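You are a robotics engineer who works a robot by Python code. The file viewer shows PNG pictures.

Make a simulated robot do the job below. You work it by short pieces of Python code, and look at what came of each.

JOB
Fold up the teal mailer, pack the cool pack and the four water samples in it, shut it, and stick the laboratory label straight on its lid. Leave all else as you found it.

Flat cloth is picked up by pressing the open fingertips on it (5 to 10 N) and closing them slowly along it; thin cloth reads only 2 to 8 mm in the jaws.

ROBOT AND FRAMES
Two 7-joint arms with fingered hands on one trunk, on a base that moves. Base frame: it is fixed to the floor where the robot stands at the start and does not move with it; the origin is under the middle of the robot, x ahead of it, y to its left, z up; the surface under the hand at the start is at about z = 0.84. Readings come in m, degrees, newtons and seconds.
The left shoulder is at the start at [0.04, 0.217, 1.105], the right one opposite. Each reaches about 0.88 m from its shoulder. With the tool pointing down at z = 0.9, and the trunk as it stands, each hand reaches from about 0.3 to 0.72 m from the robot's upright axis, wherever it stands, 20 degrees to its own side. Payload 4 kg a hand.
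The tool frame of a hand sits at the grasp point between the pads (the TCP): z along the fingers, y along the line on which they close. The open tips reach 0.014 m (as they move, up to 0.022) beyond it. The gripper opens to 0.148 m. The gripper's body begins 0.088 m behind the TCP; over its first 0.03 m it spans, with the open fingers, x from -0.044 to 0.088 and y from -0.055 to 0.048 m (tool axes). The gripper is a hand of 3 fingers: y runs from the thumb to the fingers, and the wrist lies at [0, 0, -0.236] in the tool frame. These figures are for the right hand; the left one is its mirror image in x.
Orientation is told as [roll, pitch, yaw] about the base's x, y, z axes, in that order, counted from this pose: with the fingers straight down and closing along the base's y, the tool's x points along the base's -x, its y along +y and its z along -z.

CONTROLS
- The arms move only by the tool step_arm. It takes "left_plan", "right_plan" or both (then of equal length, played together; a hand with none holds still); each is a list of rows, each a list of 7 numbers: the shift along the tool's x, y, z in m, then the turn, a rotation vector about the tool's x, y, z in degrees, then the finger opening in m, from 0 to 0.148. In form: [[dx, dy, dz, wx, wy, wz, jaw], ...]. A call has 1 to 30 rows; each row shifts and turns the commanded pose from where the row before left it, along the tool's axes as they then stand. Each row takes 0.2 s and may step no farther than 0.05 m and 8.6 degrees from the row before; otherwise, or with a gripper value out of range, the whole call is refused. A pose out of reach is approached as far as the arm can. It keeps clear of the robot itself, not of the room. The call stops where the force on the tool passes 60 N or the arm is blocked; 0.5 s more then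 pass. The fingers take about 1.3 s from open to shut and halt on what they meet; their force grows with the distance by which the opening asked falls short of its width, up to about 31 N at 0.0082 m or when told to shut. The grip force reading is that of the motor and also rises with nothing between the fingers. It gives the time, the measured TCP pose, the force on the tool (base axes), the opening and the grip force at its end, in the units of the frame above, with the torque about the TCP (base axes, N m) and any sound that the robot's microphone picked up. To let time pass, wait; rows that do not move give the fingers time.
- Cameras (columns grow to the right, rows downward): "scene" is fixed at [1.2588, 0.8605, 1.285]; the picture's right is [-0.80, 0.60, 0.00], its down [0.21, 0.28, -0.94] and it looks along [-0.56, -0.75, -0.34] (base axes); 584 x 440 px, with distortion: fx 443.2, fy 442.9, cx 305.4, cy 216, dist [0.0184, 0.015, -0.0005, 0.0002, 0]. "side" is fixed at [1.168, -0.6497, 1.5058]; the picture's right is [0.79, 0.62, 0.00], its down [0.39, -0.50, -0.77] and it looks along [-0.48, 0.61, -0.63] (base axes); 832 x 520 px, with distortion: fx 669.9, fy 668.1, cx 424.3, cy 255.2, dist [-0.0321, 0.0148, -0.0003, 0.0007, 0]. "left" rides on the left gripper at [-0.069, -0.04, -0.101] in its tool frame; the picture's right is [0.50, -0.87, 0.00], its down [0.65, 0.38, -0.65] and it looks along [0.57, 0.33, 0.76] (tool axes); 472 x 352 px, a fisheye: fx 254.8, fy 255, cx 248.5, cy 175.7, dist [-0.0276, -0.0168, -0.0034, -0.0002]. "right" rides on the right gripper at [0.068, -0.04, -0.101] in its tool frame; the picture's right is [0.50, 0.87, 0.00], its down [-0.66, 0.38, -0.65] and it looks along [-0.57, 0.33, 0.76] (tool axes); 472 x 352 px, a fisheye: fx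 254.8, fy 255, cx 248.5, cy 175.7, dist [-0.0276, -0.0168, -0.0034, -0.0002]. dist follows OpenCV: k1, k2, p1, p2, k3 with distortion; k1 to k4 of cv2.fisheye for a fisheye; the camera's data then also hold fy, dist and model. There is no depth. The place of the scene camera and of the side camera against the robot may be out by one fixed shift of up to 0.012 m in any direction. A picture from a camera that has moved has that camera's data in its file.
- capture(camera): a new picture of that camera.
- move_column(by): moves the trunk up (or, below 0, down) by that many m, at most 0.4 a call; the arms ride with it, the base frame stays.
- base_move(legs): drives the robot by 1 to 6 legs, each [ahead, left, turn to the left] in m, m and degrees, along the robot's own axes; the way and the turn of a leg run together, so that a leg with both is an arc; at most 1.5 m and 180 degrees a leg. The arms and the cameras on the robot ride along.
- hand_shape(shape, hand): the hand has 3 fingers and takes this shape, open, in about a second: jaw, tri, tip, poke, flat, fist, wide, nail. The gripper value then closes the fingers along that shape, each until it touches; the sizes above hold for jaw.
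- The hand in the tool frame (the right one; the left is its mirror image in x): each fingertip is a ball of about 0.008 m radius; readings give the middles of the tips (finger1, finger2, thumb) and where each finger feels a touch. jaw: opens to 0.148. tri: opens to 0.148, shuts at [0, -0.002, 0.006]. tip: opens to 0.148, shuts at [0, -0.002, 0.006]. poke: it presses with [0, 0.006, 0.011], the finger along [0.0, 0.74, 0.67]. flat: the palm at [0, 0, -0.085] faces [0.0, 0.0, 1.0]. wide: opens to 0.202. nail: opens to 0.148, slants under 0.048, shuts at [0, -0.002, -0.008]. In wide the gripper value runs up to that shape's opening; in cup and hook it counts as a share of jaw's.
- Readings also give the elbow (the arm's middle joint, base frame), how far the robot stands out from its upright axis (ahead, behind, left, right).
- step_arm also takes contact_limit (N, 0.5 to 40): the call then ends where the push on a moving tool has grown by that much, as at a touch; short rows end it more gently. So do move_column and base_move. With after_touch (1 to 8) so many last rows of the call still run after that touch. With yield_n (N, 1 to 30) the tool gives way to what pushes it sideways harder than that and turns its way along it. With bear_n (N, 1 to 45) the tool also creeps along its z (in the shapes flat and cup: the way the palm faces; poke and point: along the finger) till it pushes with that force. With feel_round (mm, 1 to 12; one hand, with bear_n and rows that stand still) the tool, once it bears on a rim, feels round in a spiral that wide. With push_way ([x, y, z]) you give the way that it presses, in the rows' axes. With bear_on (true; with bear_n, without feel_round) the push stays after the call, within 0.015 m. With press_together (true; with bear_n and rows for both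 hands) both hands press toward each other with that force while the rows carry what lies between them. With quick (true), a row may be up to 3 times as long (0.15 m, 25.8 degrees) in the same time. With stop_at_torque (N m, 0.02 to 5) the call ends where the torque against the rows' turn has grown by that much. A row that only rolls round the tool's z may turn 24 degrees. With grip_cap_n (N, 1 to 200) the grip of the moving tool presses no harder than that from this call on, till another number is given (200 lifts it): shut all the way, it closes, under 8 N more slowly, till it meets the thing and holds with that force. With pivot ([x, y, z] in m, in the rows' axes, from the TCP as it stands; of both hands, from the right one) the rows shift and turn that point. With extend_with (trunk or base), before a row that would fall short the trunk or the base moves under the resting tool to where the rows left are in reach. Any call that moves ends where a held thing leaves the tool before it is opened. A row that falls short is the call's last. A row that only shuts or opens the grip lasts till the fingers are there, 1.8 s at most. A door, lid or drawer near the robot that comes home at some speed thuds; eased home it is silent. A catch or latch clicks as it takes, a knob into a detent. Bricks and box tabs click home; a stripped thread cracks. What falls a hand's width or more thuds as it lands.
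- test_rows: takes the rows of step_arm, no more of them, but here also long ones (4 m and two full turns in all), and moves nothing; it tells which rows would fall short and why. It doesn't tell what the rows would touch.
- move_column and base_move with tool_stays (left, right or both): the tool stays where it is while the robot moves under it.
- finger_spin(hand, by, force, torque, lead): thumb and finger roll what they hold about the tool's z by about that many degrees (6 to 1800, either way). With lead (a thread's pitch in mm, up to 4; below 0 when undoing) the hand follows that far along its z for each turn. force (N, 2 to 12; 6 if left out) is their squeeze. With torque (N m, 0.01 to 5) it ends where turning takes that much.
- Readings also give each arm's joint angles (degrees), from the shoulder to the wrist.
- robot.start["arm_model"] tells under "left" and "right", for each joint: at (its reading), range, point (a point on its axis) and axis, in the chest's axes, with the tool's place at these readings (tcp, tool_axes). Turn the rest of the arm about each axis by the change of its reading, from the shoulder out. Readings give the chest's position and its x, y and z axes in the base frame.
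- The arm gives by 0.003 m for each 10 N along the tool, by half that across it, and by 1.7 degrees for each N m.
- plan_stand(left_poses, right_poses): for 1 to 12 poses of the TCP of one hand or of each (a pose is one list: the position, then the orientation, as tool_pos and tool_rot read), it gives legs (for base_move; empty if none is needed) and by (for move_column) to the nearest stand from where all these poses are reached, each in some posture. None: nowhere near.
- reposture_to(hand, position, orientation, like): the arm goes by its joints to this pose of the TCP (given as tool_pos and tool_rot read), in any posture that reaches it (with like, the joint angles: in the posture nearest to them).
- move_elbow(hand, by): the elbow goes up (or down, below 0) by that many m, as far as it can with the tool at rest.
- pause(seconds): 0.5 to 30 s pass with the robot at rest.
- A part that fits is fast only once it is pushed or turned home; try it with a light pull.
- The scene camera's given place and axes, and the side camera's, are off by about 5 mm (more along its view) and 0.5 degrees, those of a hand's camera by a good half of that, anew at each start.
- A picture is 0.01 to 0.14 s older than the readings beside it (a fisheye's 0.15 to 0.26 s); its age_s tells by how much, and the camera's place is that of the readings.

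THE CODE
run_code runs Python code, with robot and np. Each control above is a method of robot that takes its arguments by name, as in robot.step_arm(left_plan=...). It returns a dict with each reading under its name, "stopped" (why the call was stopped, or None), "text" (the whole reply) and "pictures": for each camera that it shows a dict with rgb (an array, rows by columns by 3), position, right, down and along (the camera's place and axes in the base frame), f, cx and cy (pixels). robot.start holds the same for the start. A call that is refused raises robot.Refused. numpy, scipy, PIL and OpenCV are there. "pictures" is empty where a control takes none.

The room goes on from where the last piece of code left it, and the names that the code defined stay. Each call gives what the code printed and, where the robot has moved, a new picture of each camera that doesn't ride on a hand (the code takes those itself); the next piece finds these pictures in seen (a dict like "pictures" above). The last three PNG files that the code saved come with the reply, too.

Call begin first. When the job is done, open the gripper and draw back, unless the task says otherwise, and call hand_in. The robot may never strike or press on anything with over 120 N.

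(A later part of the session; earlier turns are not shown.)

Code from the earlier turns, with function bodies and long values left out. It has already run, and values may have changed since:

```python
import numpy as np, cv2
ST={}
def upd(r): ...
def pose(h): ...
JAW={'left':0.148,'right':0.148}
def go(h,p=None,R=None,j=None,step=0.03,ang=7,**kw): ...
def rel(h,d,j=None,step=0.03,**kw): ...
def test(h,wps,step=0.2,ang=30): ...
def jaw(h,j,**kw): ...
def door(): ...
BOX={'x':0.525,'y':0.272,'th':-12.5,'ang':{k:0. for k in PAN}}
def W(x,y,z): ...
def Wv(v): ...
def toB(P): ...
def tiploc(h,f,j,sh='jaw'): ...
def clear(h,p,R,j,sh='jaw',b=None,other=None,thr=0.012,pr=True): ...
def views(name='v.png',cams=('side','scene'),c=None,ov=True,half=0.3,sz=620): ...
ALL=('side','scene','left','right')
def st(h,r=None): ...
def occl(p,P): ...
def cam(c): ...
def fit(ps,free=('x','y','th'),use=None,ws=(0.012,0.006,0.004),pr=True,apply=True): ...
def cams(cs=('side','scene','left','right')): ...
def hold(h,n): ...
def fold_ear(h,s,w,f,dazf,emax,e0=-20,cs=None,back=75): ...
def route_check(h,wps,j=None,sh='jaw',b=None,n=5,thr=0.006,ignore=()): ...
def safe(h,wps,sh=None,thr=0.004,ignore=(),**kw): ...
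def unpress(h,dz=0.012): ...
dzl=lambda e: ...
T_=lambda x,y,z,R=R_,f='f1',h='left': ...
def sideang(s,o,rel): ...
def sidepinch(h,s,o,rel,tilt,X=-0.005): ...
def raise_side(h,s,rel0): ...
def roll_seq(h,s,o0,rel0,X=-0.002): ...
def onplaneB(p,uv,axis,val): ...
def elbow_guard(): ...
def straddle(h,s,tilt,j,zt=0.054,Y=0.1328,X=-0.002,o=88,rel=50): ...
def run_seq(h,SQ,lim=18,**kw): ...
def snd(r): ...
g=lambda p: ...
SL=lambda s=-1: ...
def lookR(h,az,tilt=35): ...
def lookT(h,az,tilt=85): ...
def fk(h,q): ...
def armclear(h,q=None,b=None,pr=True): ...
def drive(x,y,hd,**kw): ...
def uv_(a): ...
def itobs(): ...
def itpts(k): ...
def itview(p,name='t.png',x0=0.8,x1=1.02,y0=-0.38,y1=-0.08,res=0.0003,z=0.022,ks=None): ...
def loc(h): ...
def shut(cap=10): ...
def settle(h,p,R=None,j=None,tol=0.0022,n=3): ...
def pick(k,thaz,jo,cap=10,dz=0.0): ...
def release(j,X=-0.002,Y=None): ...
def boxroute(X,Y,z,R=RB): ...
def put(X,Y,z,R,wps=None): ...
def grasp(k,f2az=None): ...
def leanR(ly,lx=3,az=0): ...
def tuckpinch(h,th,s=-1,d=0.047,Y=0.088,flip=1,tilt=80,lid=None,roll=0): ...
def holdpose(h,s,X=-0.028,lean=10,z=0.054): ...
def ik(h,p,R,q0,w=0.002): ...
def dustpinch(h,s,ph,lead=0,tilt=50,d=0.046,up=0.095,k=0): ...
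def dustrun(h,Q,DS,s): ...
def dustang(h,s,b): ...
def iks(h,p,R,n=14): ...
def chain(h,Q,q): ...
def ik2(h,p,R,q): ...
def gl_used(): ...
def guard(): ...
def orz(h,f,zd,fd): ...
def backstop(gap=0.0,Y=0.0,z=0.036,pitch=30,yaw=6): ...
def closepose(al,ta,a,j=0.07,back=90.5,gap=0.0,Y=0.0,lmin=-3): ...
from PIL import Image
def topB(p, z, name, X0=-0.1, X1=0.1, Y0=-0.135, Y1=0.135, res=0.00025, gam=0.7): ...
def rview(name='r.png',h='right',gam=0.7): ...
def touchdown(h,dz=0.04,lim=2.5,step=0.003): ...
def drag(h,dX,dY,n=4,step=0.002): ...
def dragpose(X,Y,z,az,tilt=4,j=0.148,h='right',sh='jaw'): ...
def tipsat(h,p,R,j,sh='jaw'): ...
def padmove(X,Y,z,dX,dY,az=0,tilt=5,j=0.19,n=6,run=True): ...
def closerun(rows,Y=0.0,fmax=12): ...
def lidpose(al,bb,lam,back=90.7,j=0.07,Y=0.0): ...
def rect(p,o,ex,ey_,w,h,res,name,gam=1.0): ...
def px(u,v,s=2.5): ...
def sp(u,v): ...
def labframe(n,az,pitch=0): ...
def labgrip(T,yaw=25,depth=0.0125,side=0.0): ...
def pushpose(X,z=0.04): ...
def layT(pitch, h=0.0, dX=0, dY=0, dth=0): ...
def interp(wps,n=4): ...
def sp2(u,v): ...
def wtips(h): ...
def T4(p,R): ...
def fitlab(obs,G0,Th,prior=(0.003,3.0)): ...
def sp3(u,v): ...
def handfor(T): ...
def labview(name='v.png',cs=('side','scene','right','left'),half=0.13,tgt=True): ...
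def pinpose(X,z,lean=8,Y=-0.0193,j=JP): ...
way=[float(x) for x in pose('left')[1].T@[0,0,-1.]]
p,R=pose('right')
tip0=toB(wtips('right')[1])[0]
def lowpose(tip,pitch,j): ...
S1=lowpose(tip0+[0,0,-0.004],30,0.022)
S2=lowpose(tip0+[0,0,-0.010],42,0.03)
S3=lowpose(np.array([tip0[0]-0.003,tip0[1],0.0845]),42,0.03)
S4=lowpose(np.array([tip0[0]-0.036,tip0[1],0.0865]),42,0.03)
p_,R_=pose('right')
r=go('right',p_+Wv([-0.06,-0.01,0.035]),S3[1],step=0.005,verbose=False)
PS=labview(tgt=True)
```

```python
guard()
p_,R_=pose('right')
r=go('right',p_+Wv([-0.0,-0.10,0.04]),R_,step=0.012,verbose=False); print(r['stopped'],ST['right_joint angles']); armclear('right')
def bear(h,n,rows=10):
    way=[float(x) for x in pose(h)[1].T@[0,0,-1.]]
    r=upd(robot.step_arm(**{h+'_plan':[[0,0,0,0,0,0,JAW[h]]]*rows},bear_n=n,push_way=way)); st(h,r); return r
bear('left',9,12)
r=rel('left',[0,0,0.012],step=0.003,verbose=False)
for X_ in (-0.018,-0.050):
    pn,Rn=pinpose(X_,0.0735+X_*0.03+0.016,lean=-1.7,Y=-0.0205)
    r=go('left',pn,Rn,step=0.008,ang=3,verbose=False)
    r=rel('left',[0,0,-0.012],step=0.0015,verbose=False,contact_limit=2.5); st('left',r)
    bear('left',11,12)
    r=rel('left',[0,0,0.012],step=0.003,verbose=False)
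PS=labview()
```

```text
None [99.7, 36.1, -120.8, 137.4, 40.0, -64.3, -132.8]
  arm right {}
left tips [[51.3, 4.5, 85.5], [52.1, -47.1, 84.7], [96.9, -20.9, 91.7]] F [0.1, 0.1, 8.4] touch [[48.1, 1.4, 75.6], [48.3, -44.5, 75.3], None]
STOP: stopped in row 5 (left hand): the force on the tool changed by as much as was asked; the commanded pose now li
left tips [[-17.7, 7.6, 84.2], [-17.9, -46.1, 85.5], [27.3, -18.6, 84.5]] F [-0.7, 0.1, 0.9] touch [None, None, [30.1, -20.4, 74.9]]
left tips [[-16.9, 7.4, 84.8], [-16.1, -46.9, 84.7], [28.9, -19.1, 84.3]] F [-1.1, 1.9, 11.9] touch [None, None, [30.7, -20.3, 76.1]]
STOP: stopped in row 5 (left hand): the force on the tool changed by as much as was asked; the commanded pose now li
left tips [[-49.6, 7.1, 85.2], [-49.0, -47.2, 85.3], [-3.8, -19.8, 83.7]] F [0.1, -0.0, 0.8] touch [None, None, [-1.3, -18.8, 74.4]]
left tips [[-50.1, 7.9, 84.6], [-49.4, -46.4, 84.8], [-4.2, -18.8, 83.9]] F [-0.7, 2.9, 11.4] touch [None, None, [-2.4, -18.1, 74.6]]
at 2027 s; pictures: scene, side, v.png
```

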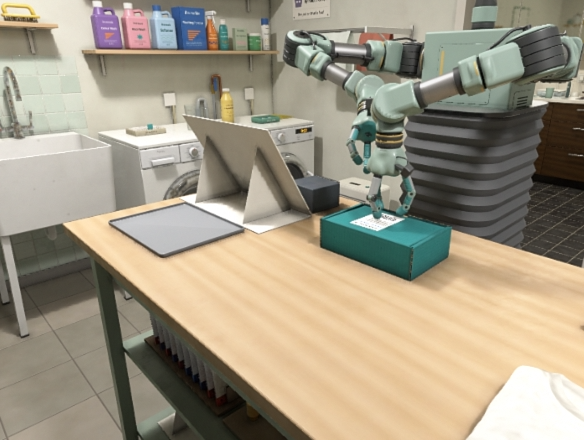

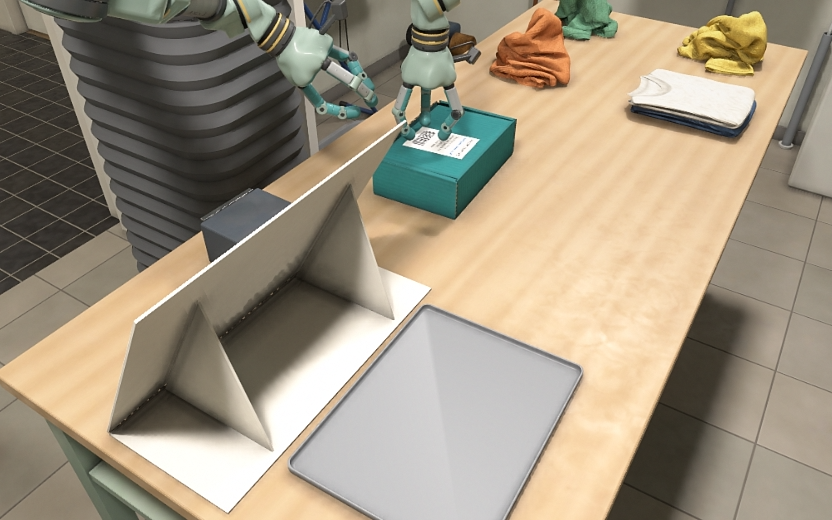

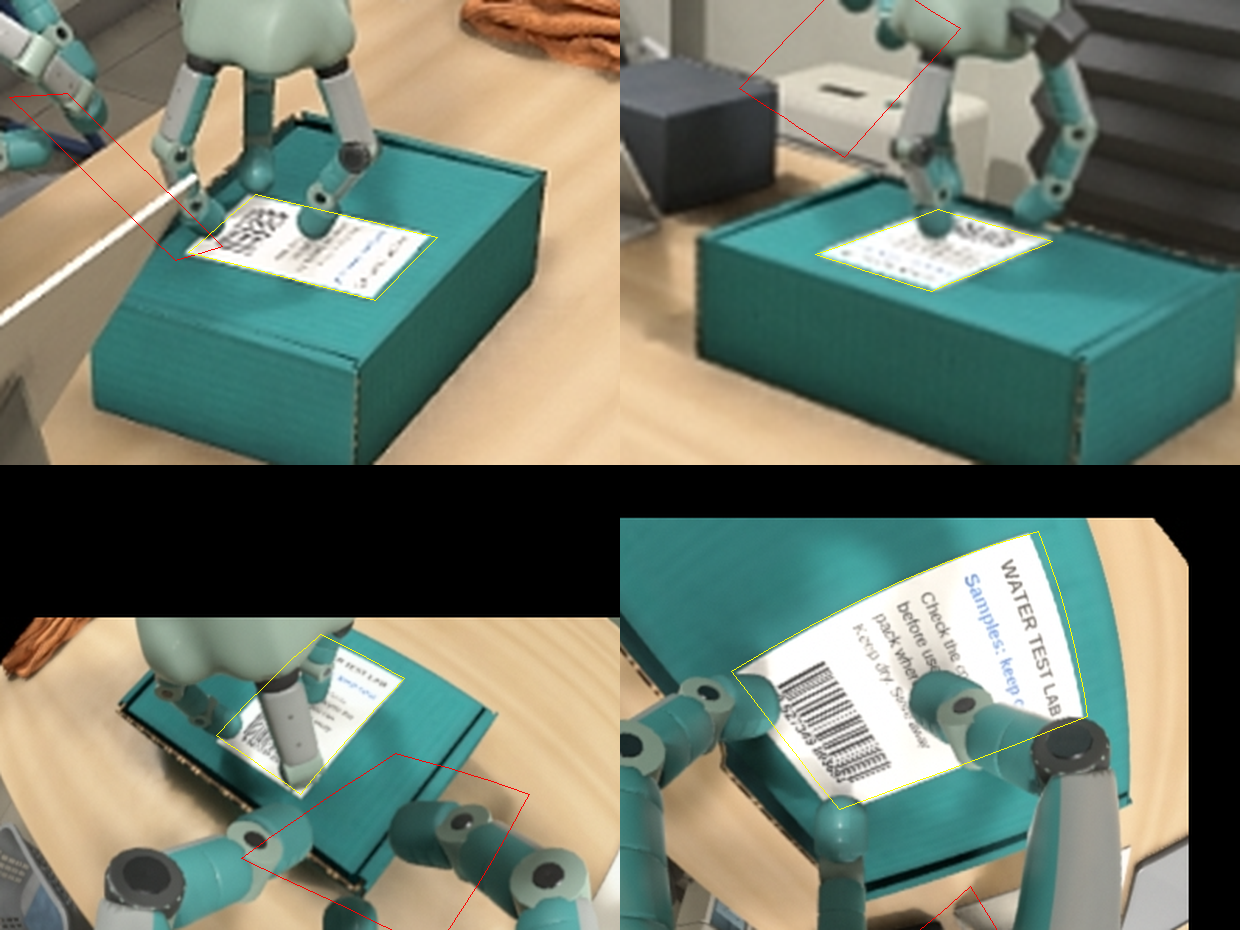

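```python
def wipe(j,X0,X1,n=8):
    pn,Rn=pinpose(X0,0.0735+X0*0.03+0.019,lean=10,Y=-0.0205,j=j)
    r=go('left',pn,Rn,j,step=0.008,ang=3,verbose=False); settle('left',pn,Rn,tol=0.0018)
    r=rel('left',[0,0,-0.015],step=0.0015,verbose=False,contact_limit=2.5)
    bear('left',n+3,8)
    p,R=pose('left'); d=R.T@Wv([X1-X0,0,(X1-X0)*0.03]); k_=26; way=[float(x) for x in R.T@[0,0,-1.]]
    r=upd(robot.step_arm(left_plan=[[*map(float,d/k_),0,0,0,JAW['left']]]*k_+[[0,0,0,0,0,0,JAW['left']]]*4,bear_n=n,push_way=way)); st('left',r)
    r=rel('left',[0,0,0.012],step=0.003,verbose=False)
wipe(0.052,-0.051,0.050)
wipe(0.012,0.048,-0.050)
r=rel('left',[0,0,0.05],step=0.01,verbose=False)
b1=fit(cams(),('x','y','th'),apply=True)
PS=labview()
```

```text
left tips [[-50.2, 9.2, 82.7], [-50.2, -49.4, 82.3], [-0.4, -20.8, 91.4]] F [-1.1, 2.4, 13.1] touch [[-51.7, 6.5, 72.8], [-51.6, -47.0, 72.4], None]
left tips [[48.6, 9.4, 85.4], [48.0, -49.3, 85.1], [97.7, -20.6, 94.2]] F [-1.6, 1.1, 7.9] touch [[46.0, 5.9, 75.6], [44.9, -48.2, 75.5], None]
left tips [[45.6, -8.9, 83.2], [46.0, -32.1, 83.4], [65.3, -20.6, 86.7]] F [-2.1, 0.6, 11.0] touch [[43.8, -13.0, 74.6], [44.2, -28.5, 73.2], None]
left tips [[-49.2, -8.5, 81.3], [-49.3, -32.5, 82.5], [-29.5, -20.2, 84.8]] F [1.9, 1.4, 10.9] touch [[-50.2, -12.8, 72.8], [-52.1, -29.9, 72.8], None]
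fit {'x': (0.5597, 0.0001), 'y': (0.206, 0.0001), 'th': (9.5, 0.1)} n [177, 223, 42, 71] med 0.52
at 2056 s; pictures: scene, side, v.png
```

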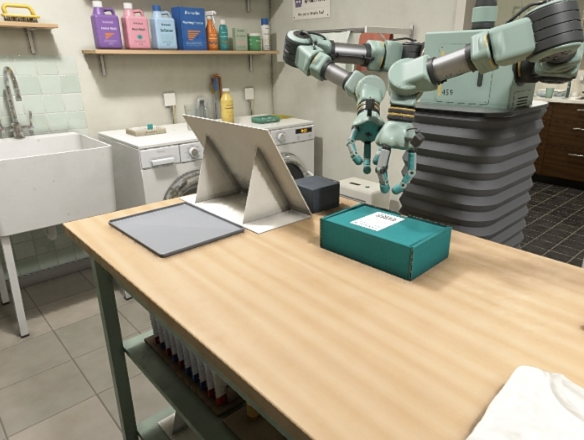

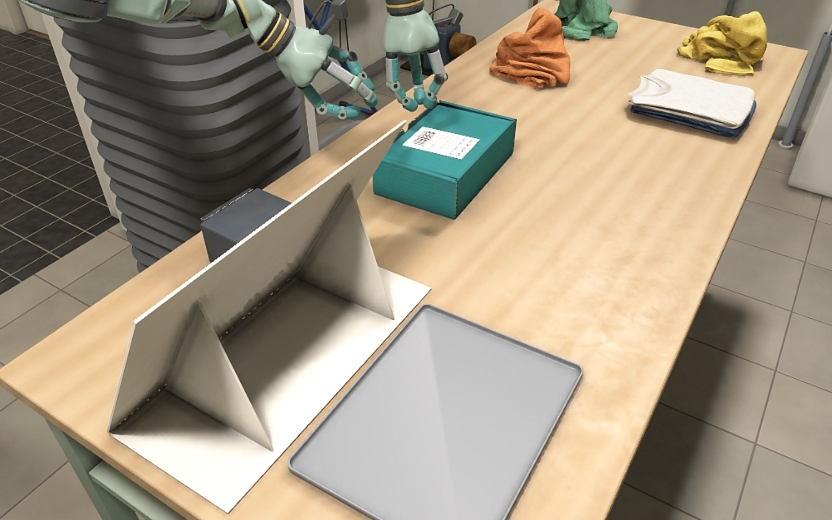

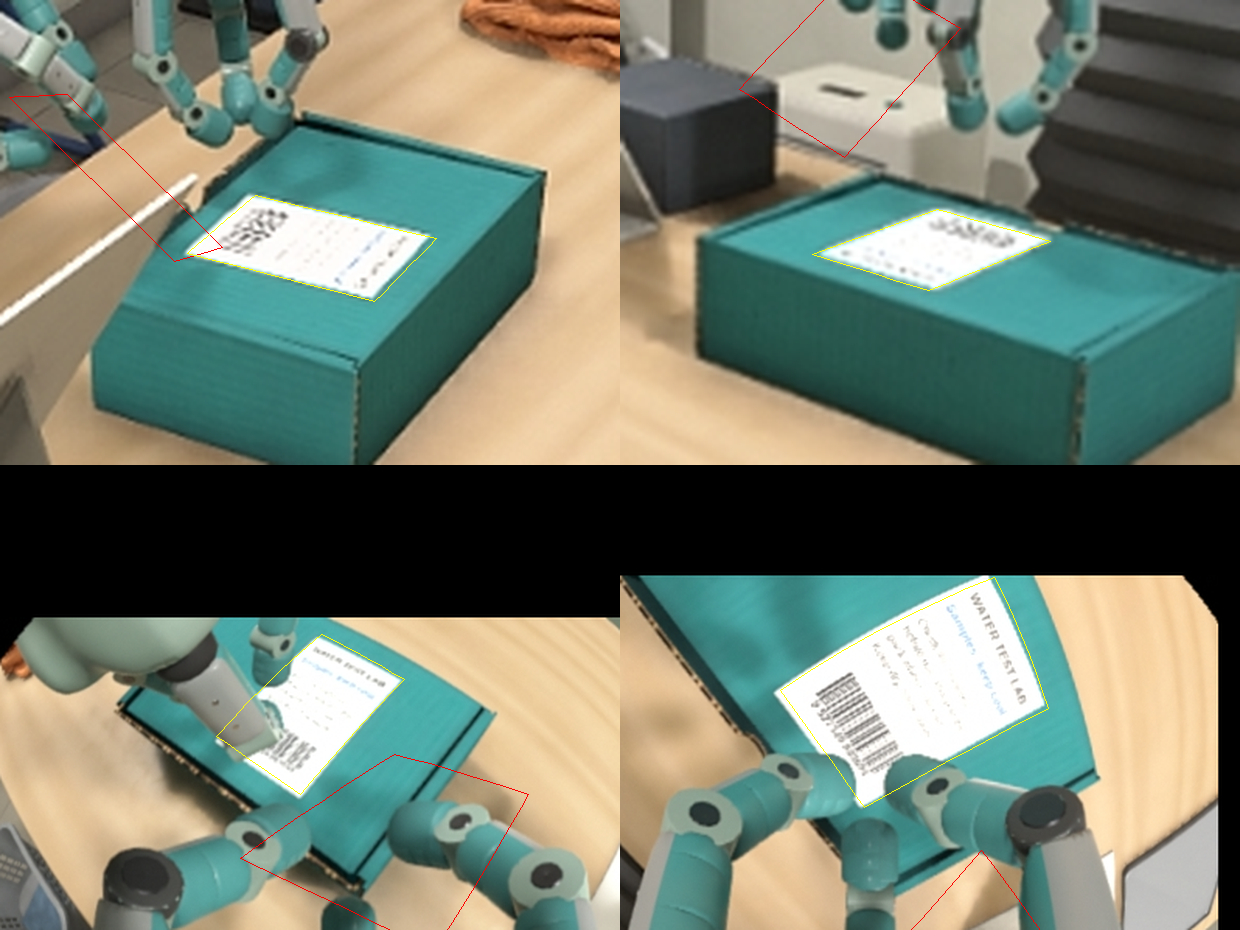

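```python
guard()
pR,RR=pose('right')
test('right',[(pR+[0.0,-0.12,0.02],RR),(np.array([0.46,-0.22,1.10]),RR)])
Rv=orz('left','f2',[0,0,-1.],Wv([0,-1,0]))
wl=[(W(-0.0,-0.06,0.20),Rv,0.148)]
test('left',[(w[0],w[1]) for w in wl])
safe('right',[(pR+[0.0,-0.12,0.02],RR,0.03),(np.array([0.46,-0.22,1.10]),RR,0.08)]); armclear('right')
safe('left',wl); armclear('left')
b1=fit(cams(),('x','y','th'),apply=True)
pl_=rview('r.png',h='left',gam=1.2); im=topB(pl_,0.0735,'t1.png',X0=-0.10,X1=0.10,Y0=-0.14,Y1=0.14,gam=1.2)
```

```text
right test: right hand would fall short: row 2 (row 2: joint 3, 7 at its end (1 is at the shoulder); short by 0.124 m and 0.0 degrees; another posture of the arm reaches the last pose; with extend_with the robot looks for a place from which the rows are in reach)
right fingertips at the last pose, as now bent (base frame): [[0.483, -0.224, 1.104], [0.453, -0.227, 1.079], [0.454, -0.197, 1.104]]
left test: every row is in reach
left fingertips at the last pose, as now bent (base frame): [[0.556, 0.152, 1.033], [0.571, 0.133, 1.033], [0.58, 0.156, 1.033]]
  route 
Traceback (most recent call last):
  File "code269", line 7, in <module>
    safe('right',[(pR+[0.0,-0.12,0.02],RR,0.03),(np.array([0.46,-0.22,1.10]),RR,0.08)]); armclear('right')
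    ~~~~^^^^^^^^^^^^^^^^^^^^^^^^^^^^^^^^^^^^^^^^^^^^^^^^^^^^^^^^^^^^^^^^^^^^^^^^^^^^^^^
  File "code66", line 8, in safe
    arrive(h,tgt[0]); return r
    ~~~~~~^^^^^^^^^^
  File "code43", line 4, in arrive
    if e>tol: raise RuntimeError('%s hand is %.3f m off its target'%(h,e))
              ^^^^^^^^^^^^^^^^^^^^^^^^^^^^^^^^^^^^^^^^^^^^^^^^^^^^^^^^^^^^
RuntimeError: right hand is 0.123 m off its target
at 2058 s; pictures: scene, side
```

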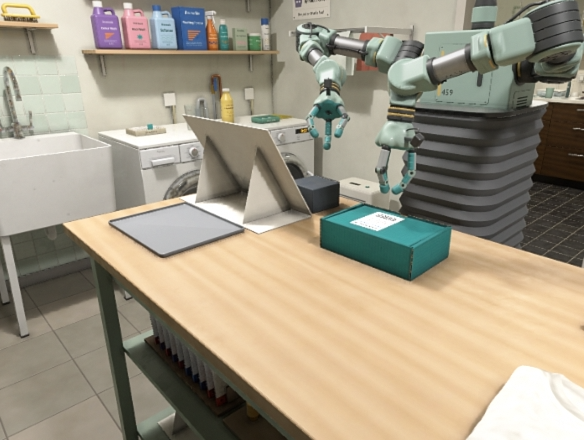

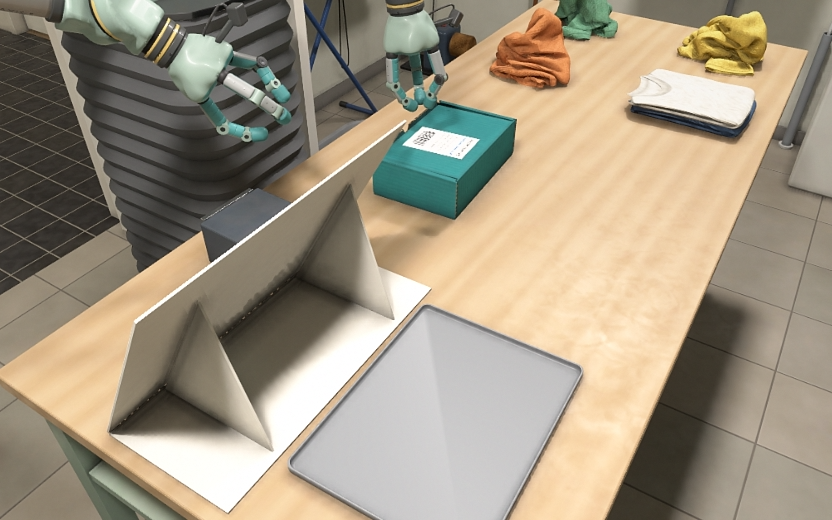

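```python
print(pose('right')[0],ST['right_contact_force'],ST['right_joint angles']); armclear('right')
safe('left',wl); armclear('left')
b1=fit(cams(),('x','y','th'),apply=True)
pl_=rview('r.png',h='left',gam=1.2); im=topB(pl_,0.0735,'t1.png',X0=-0.10,X1=0.10,Y0=-0.14,Y1=0.14,gam=1.2)
```

```text
[ 0.4764 -0.1054  1.0593] [-0.5, -0.7, 0.2] [129.0, 69.5, -146.6, 141.6, 48.9, -35.3, -173.5]
  arm right {}
  route 
  arm left {}
fit {'x': (0.5594, 0.0001), 'y': (0.2062, 0.0001), 'th': (9.7, 0.1)} n [173, 223, 84, 65] med 0.41
at 2060 s; pictures: scene, side, r.png, t1.png
```

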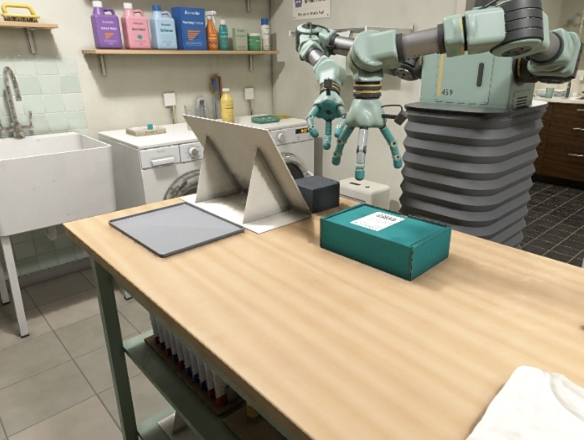

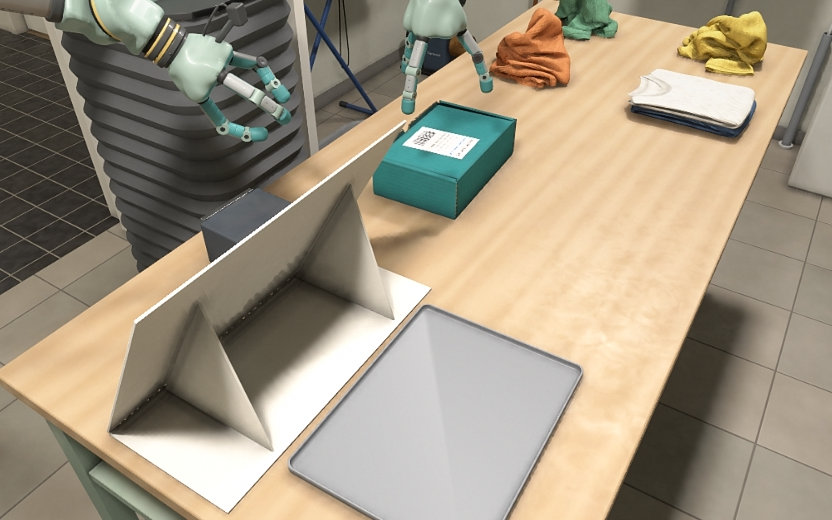

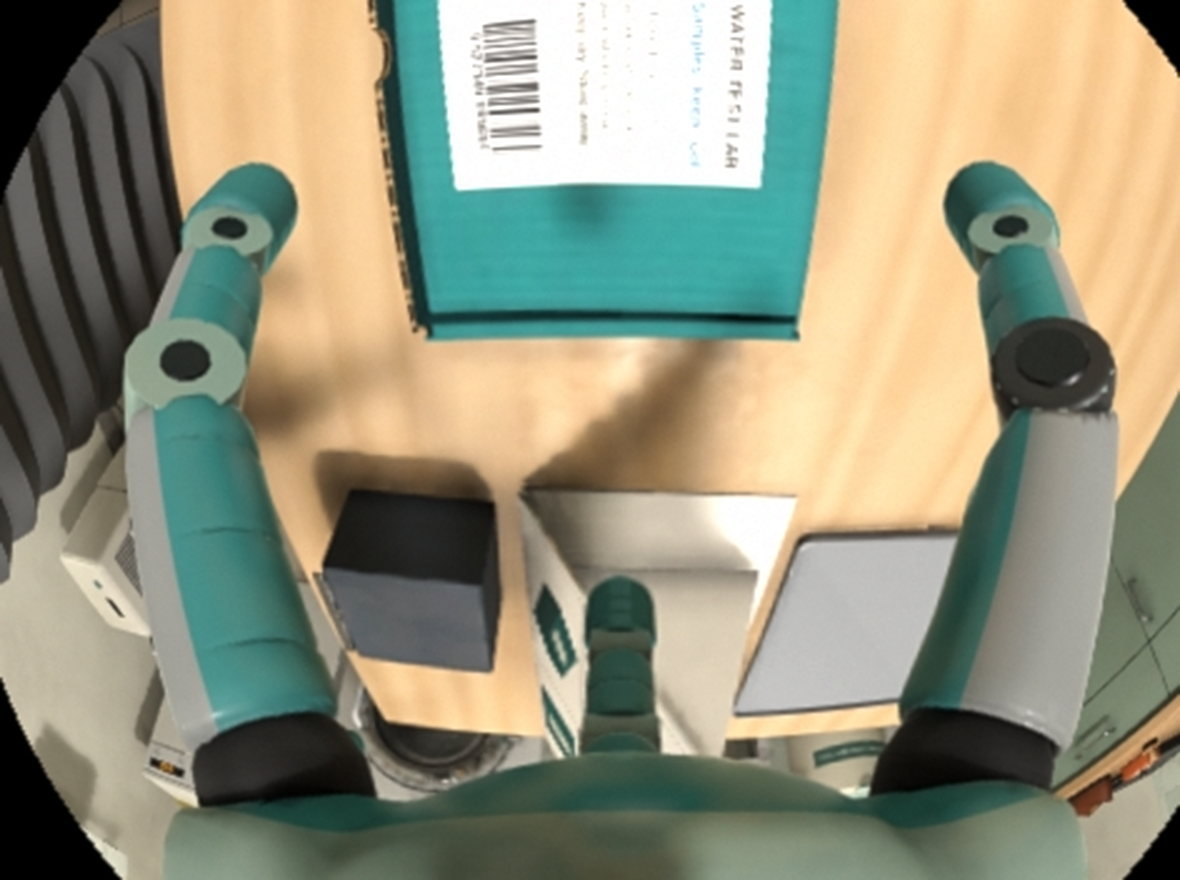

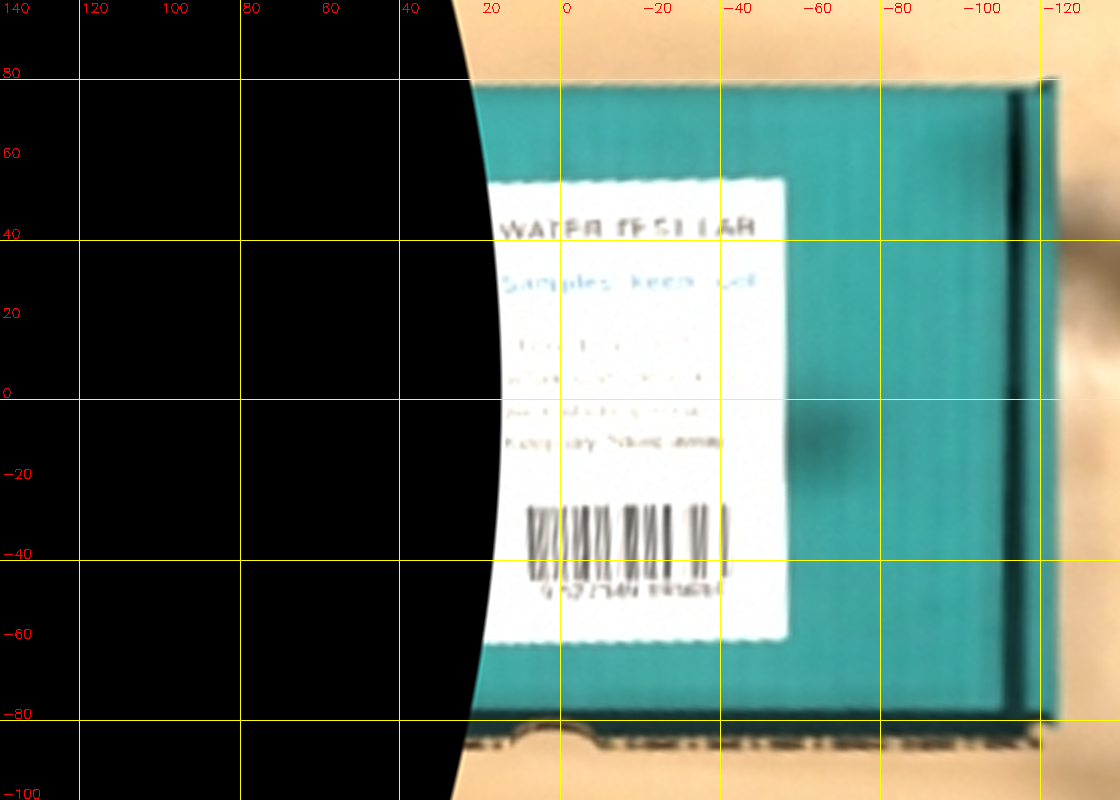

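```python
pL,RL=pose('left')
wl=[(np.array([0.47,0.40,1.14]),RL,0.148)]
test('left',[(w[0],w[1]) for w in wl])
safe('left',wl); armclear('left'); print(door())
r=jaw('right',0.14)
r=upd(robot.pause(seconds=20)); print(r.get('heard'),ST['left_contact_force'],ST['right_contact_force'])
BOX['ang'].update(front=85.5,back=91,lid=90.7,tuck=90)
b1=fit(cams(),('x','y','th'),apply=False)
views('v.png',ALL,c=W(0.0,0.0,0.05),half=0.18,ov=False)
```

```text
left test: every row is in reach
left fingertips at the last pose, as now bent (base frame): [[0.392, 0.428, 1.132], [0.482, 0.318, 1.132], [0.532, 0.452, 1.133]]
  route 
  arm left {}
0.148
right pos [0.4777, -0.1042, 1.0597] rot [-28.9, 40.1, -173.5] F [0.8, 0.2, -0.9] w 0.1385 g 0.0
None [0.2, -0.3, 0.7] [-0.3, 0.6, -0.8]
fit {'x': (0.5597, 0.0001), 'y': (0.2068, 0.0001), 'th': (9.7, 0.1)} n [189, 222, 184, 69] med 0.61
at 2086 s; pictures: scene, side, v.png
```

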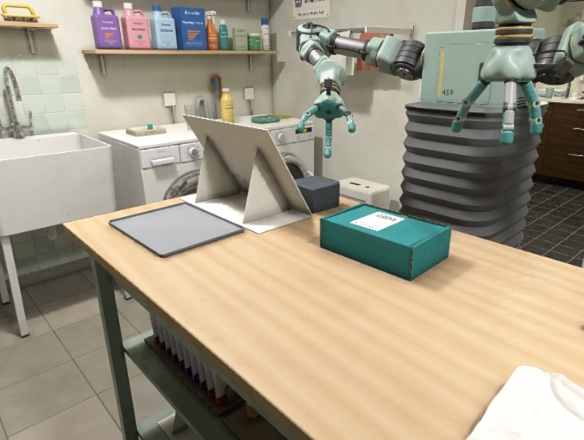

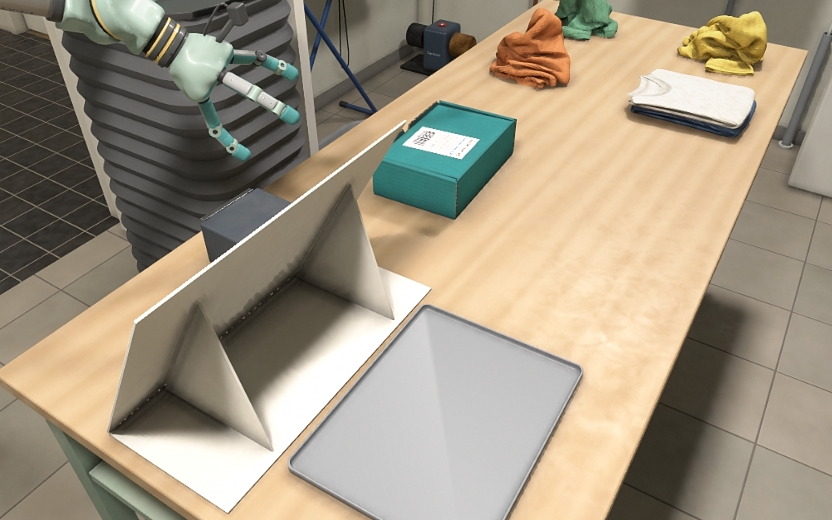

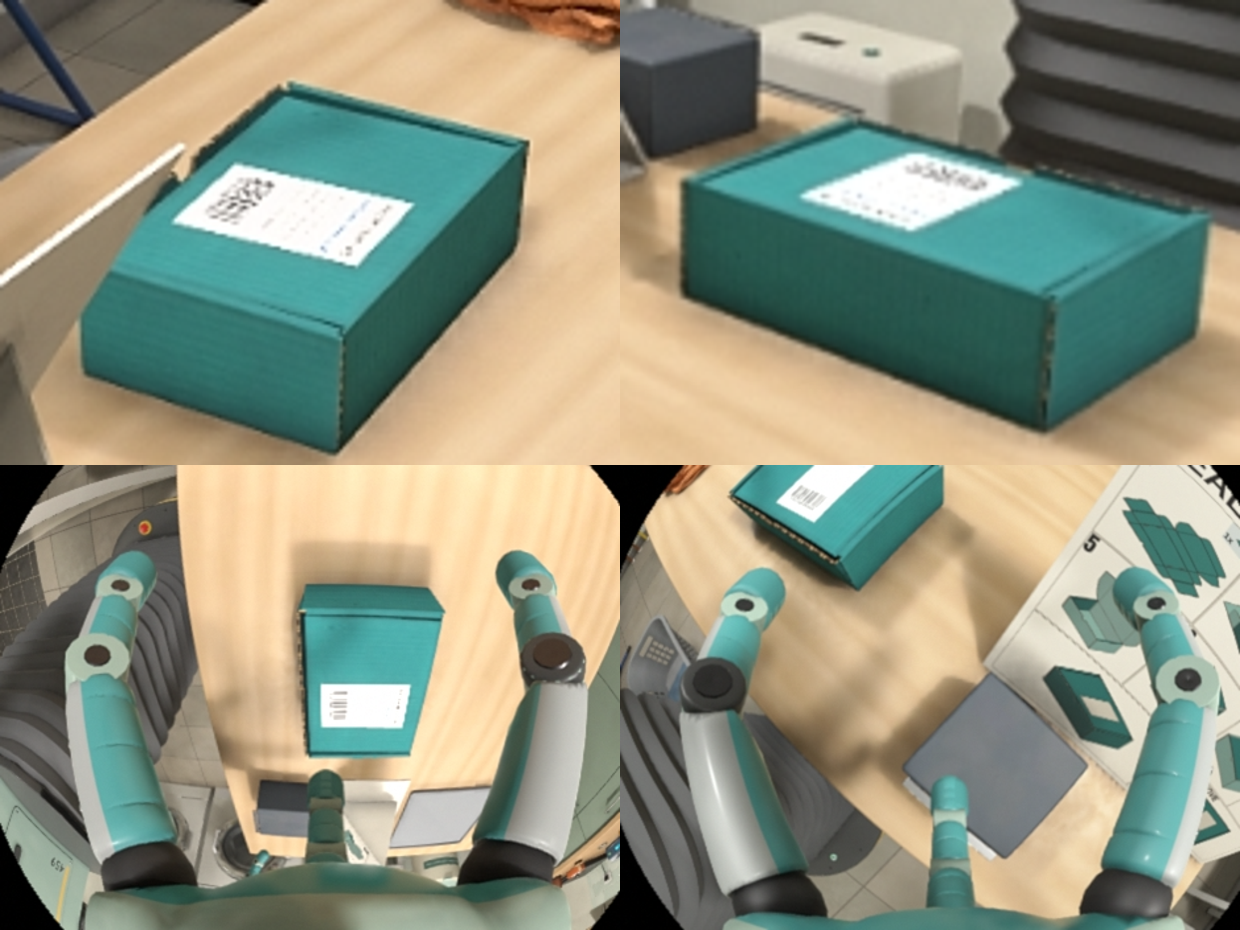

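```python
ims=[]
for c_ in ('scene','side'):
    a_=robot.start['pictures'][c_]['rgb']; b_=cam(c_)['rgb']
    im=Image.fromarray(np.hstack([a_,b_])); ims.append(np.array(im.resize((1400,int(1400*im.height/im.width)),Image.LANCZOS)))
Image.fromarray(np.vstack(ims)).save('cmp.png')
```

```text
at 2086 s; pictures: cmp.png
```

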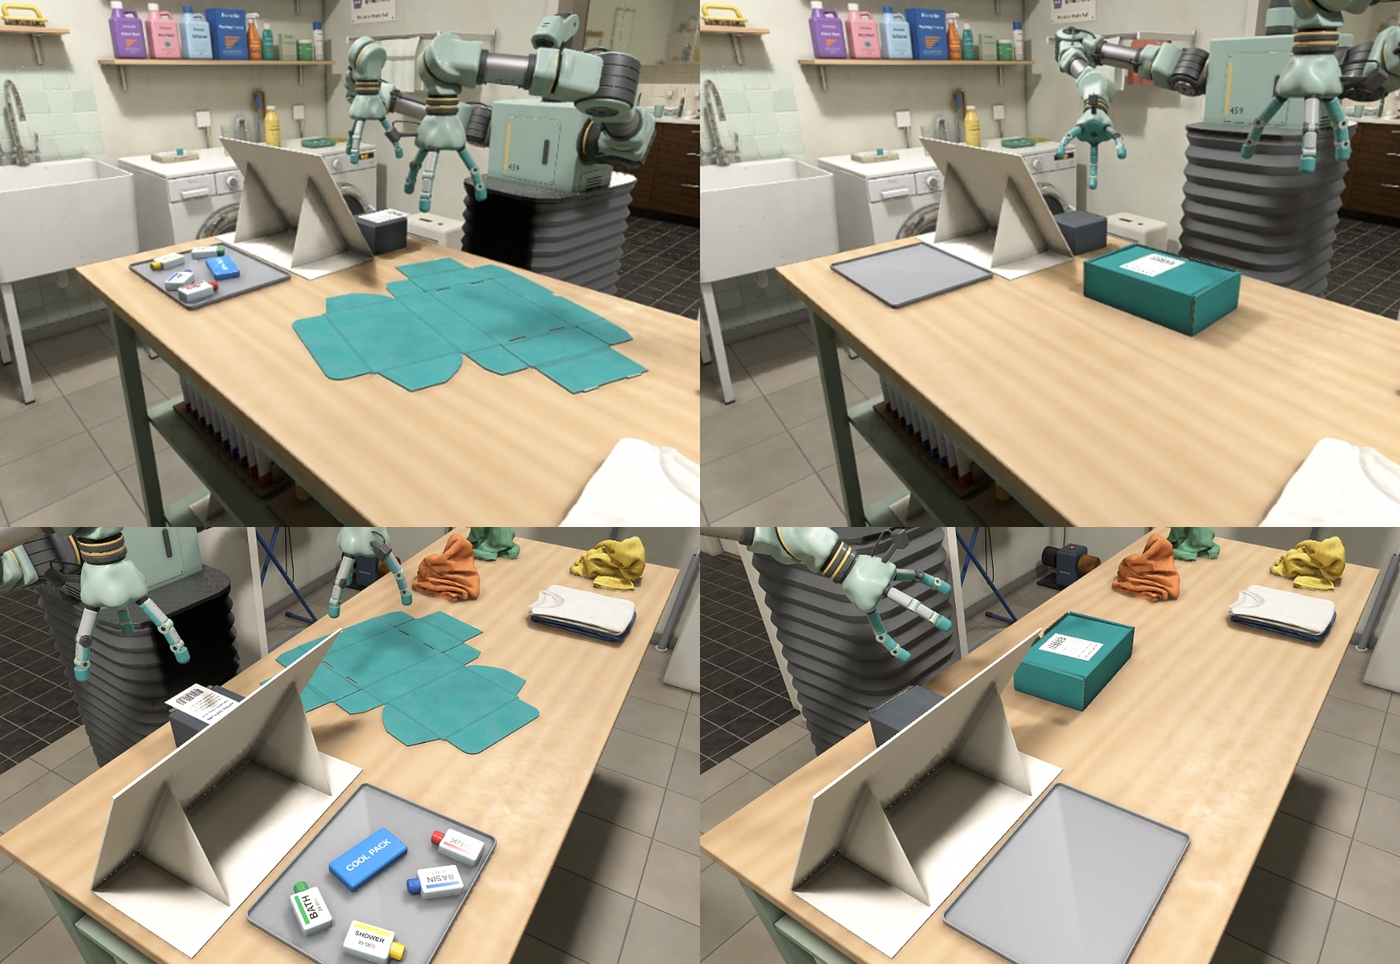

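Request:
hand_in()

```text
Handed in.
```

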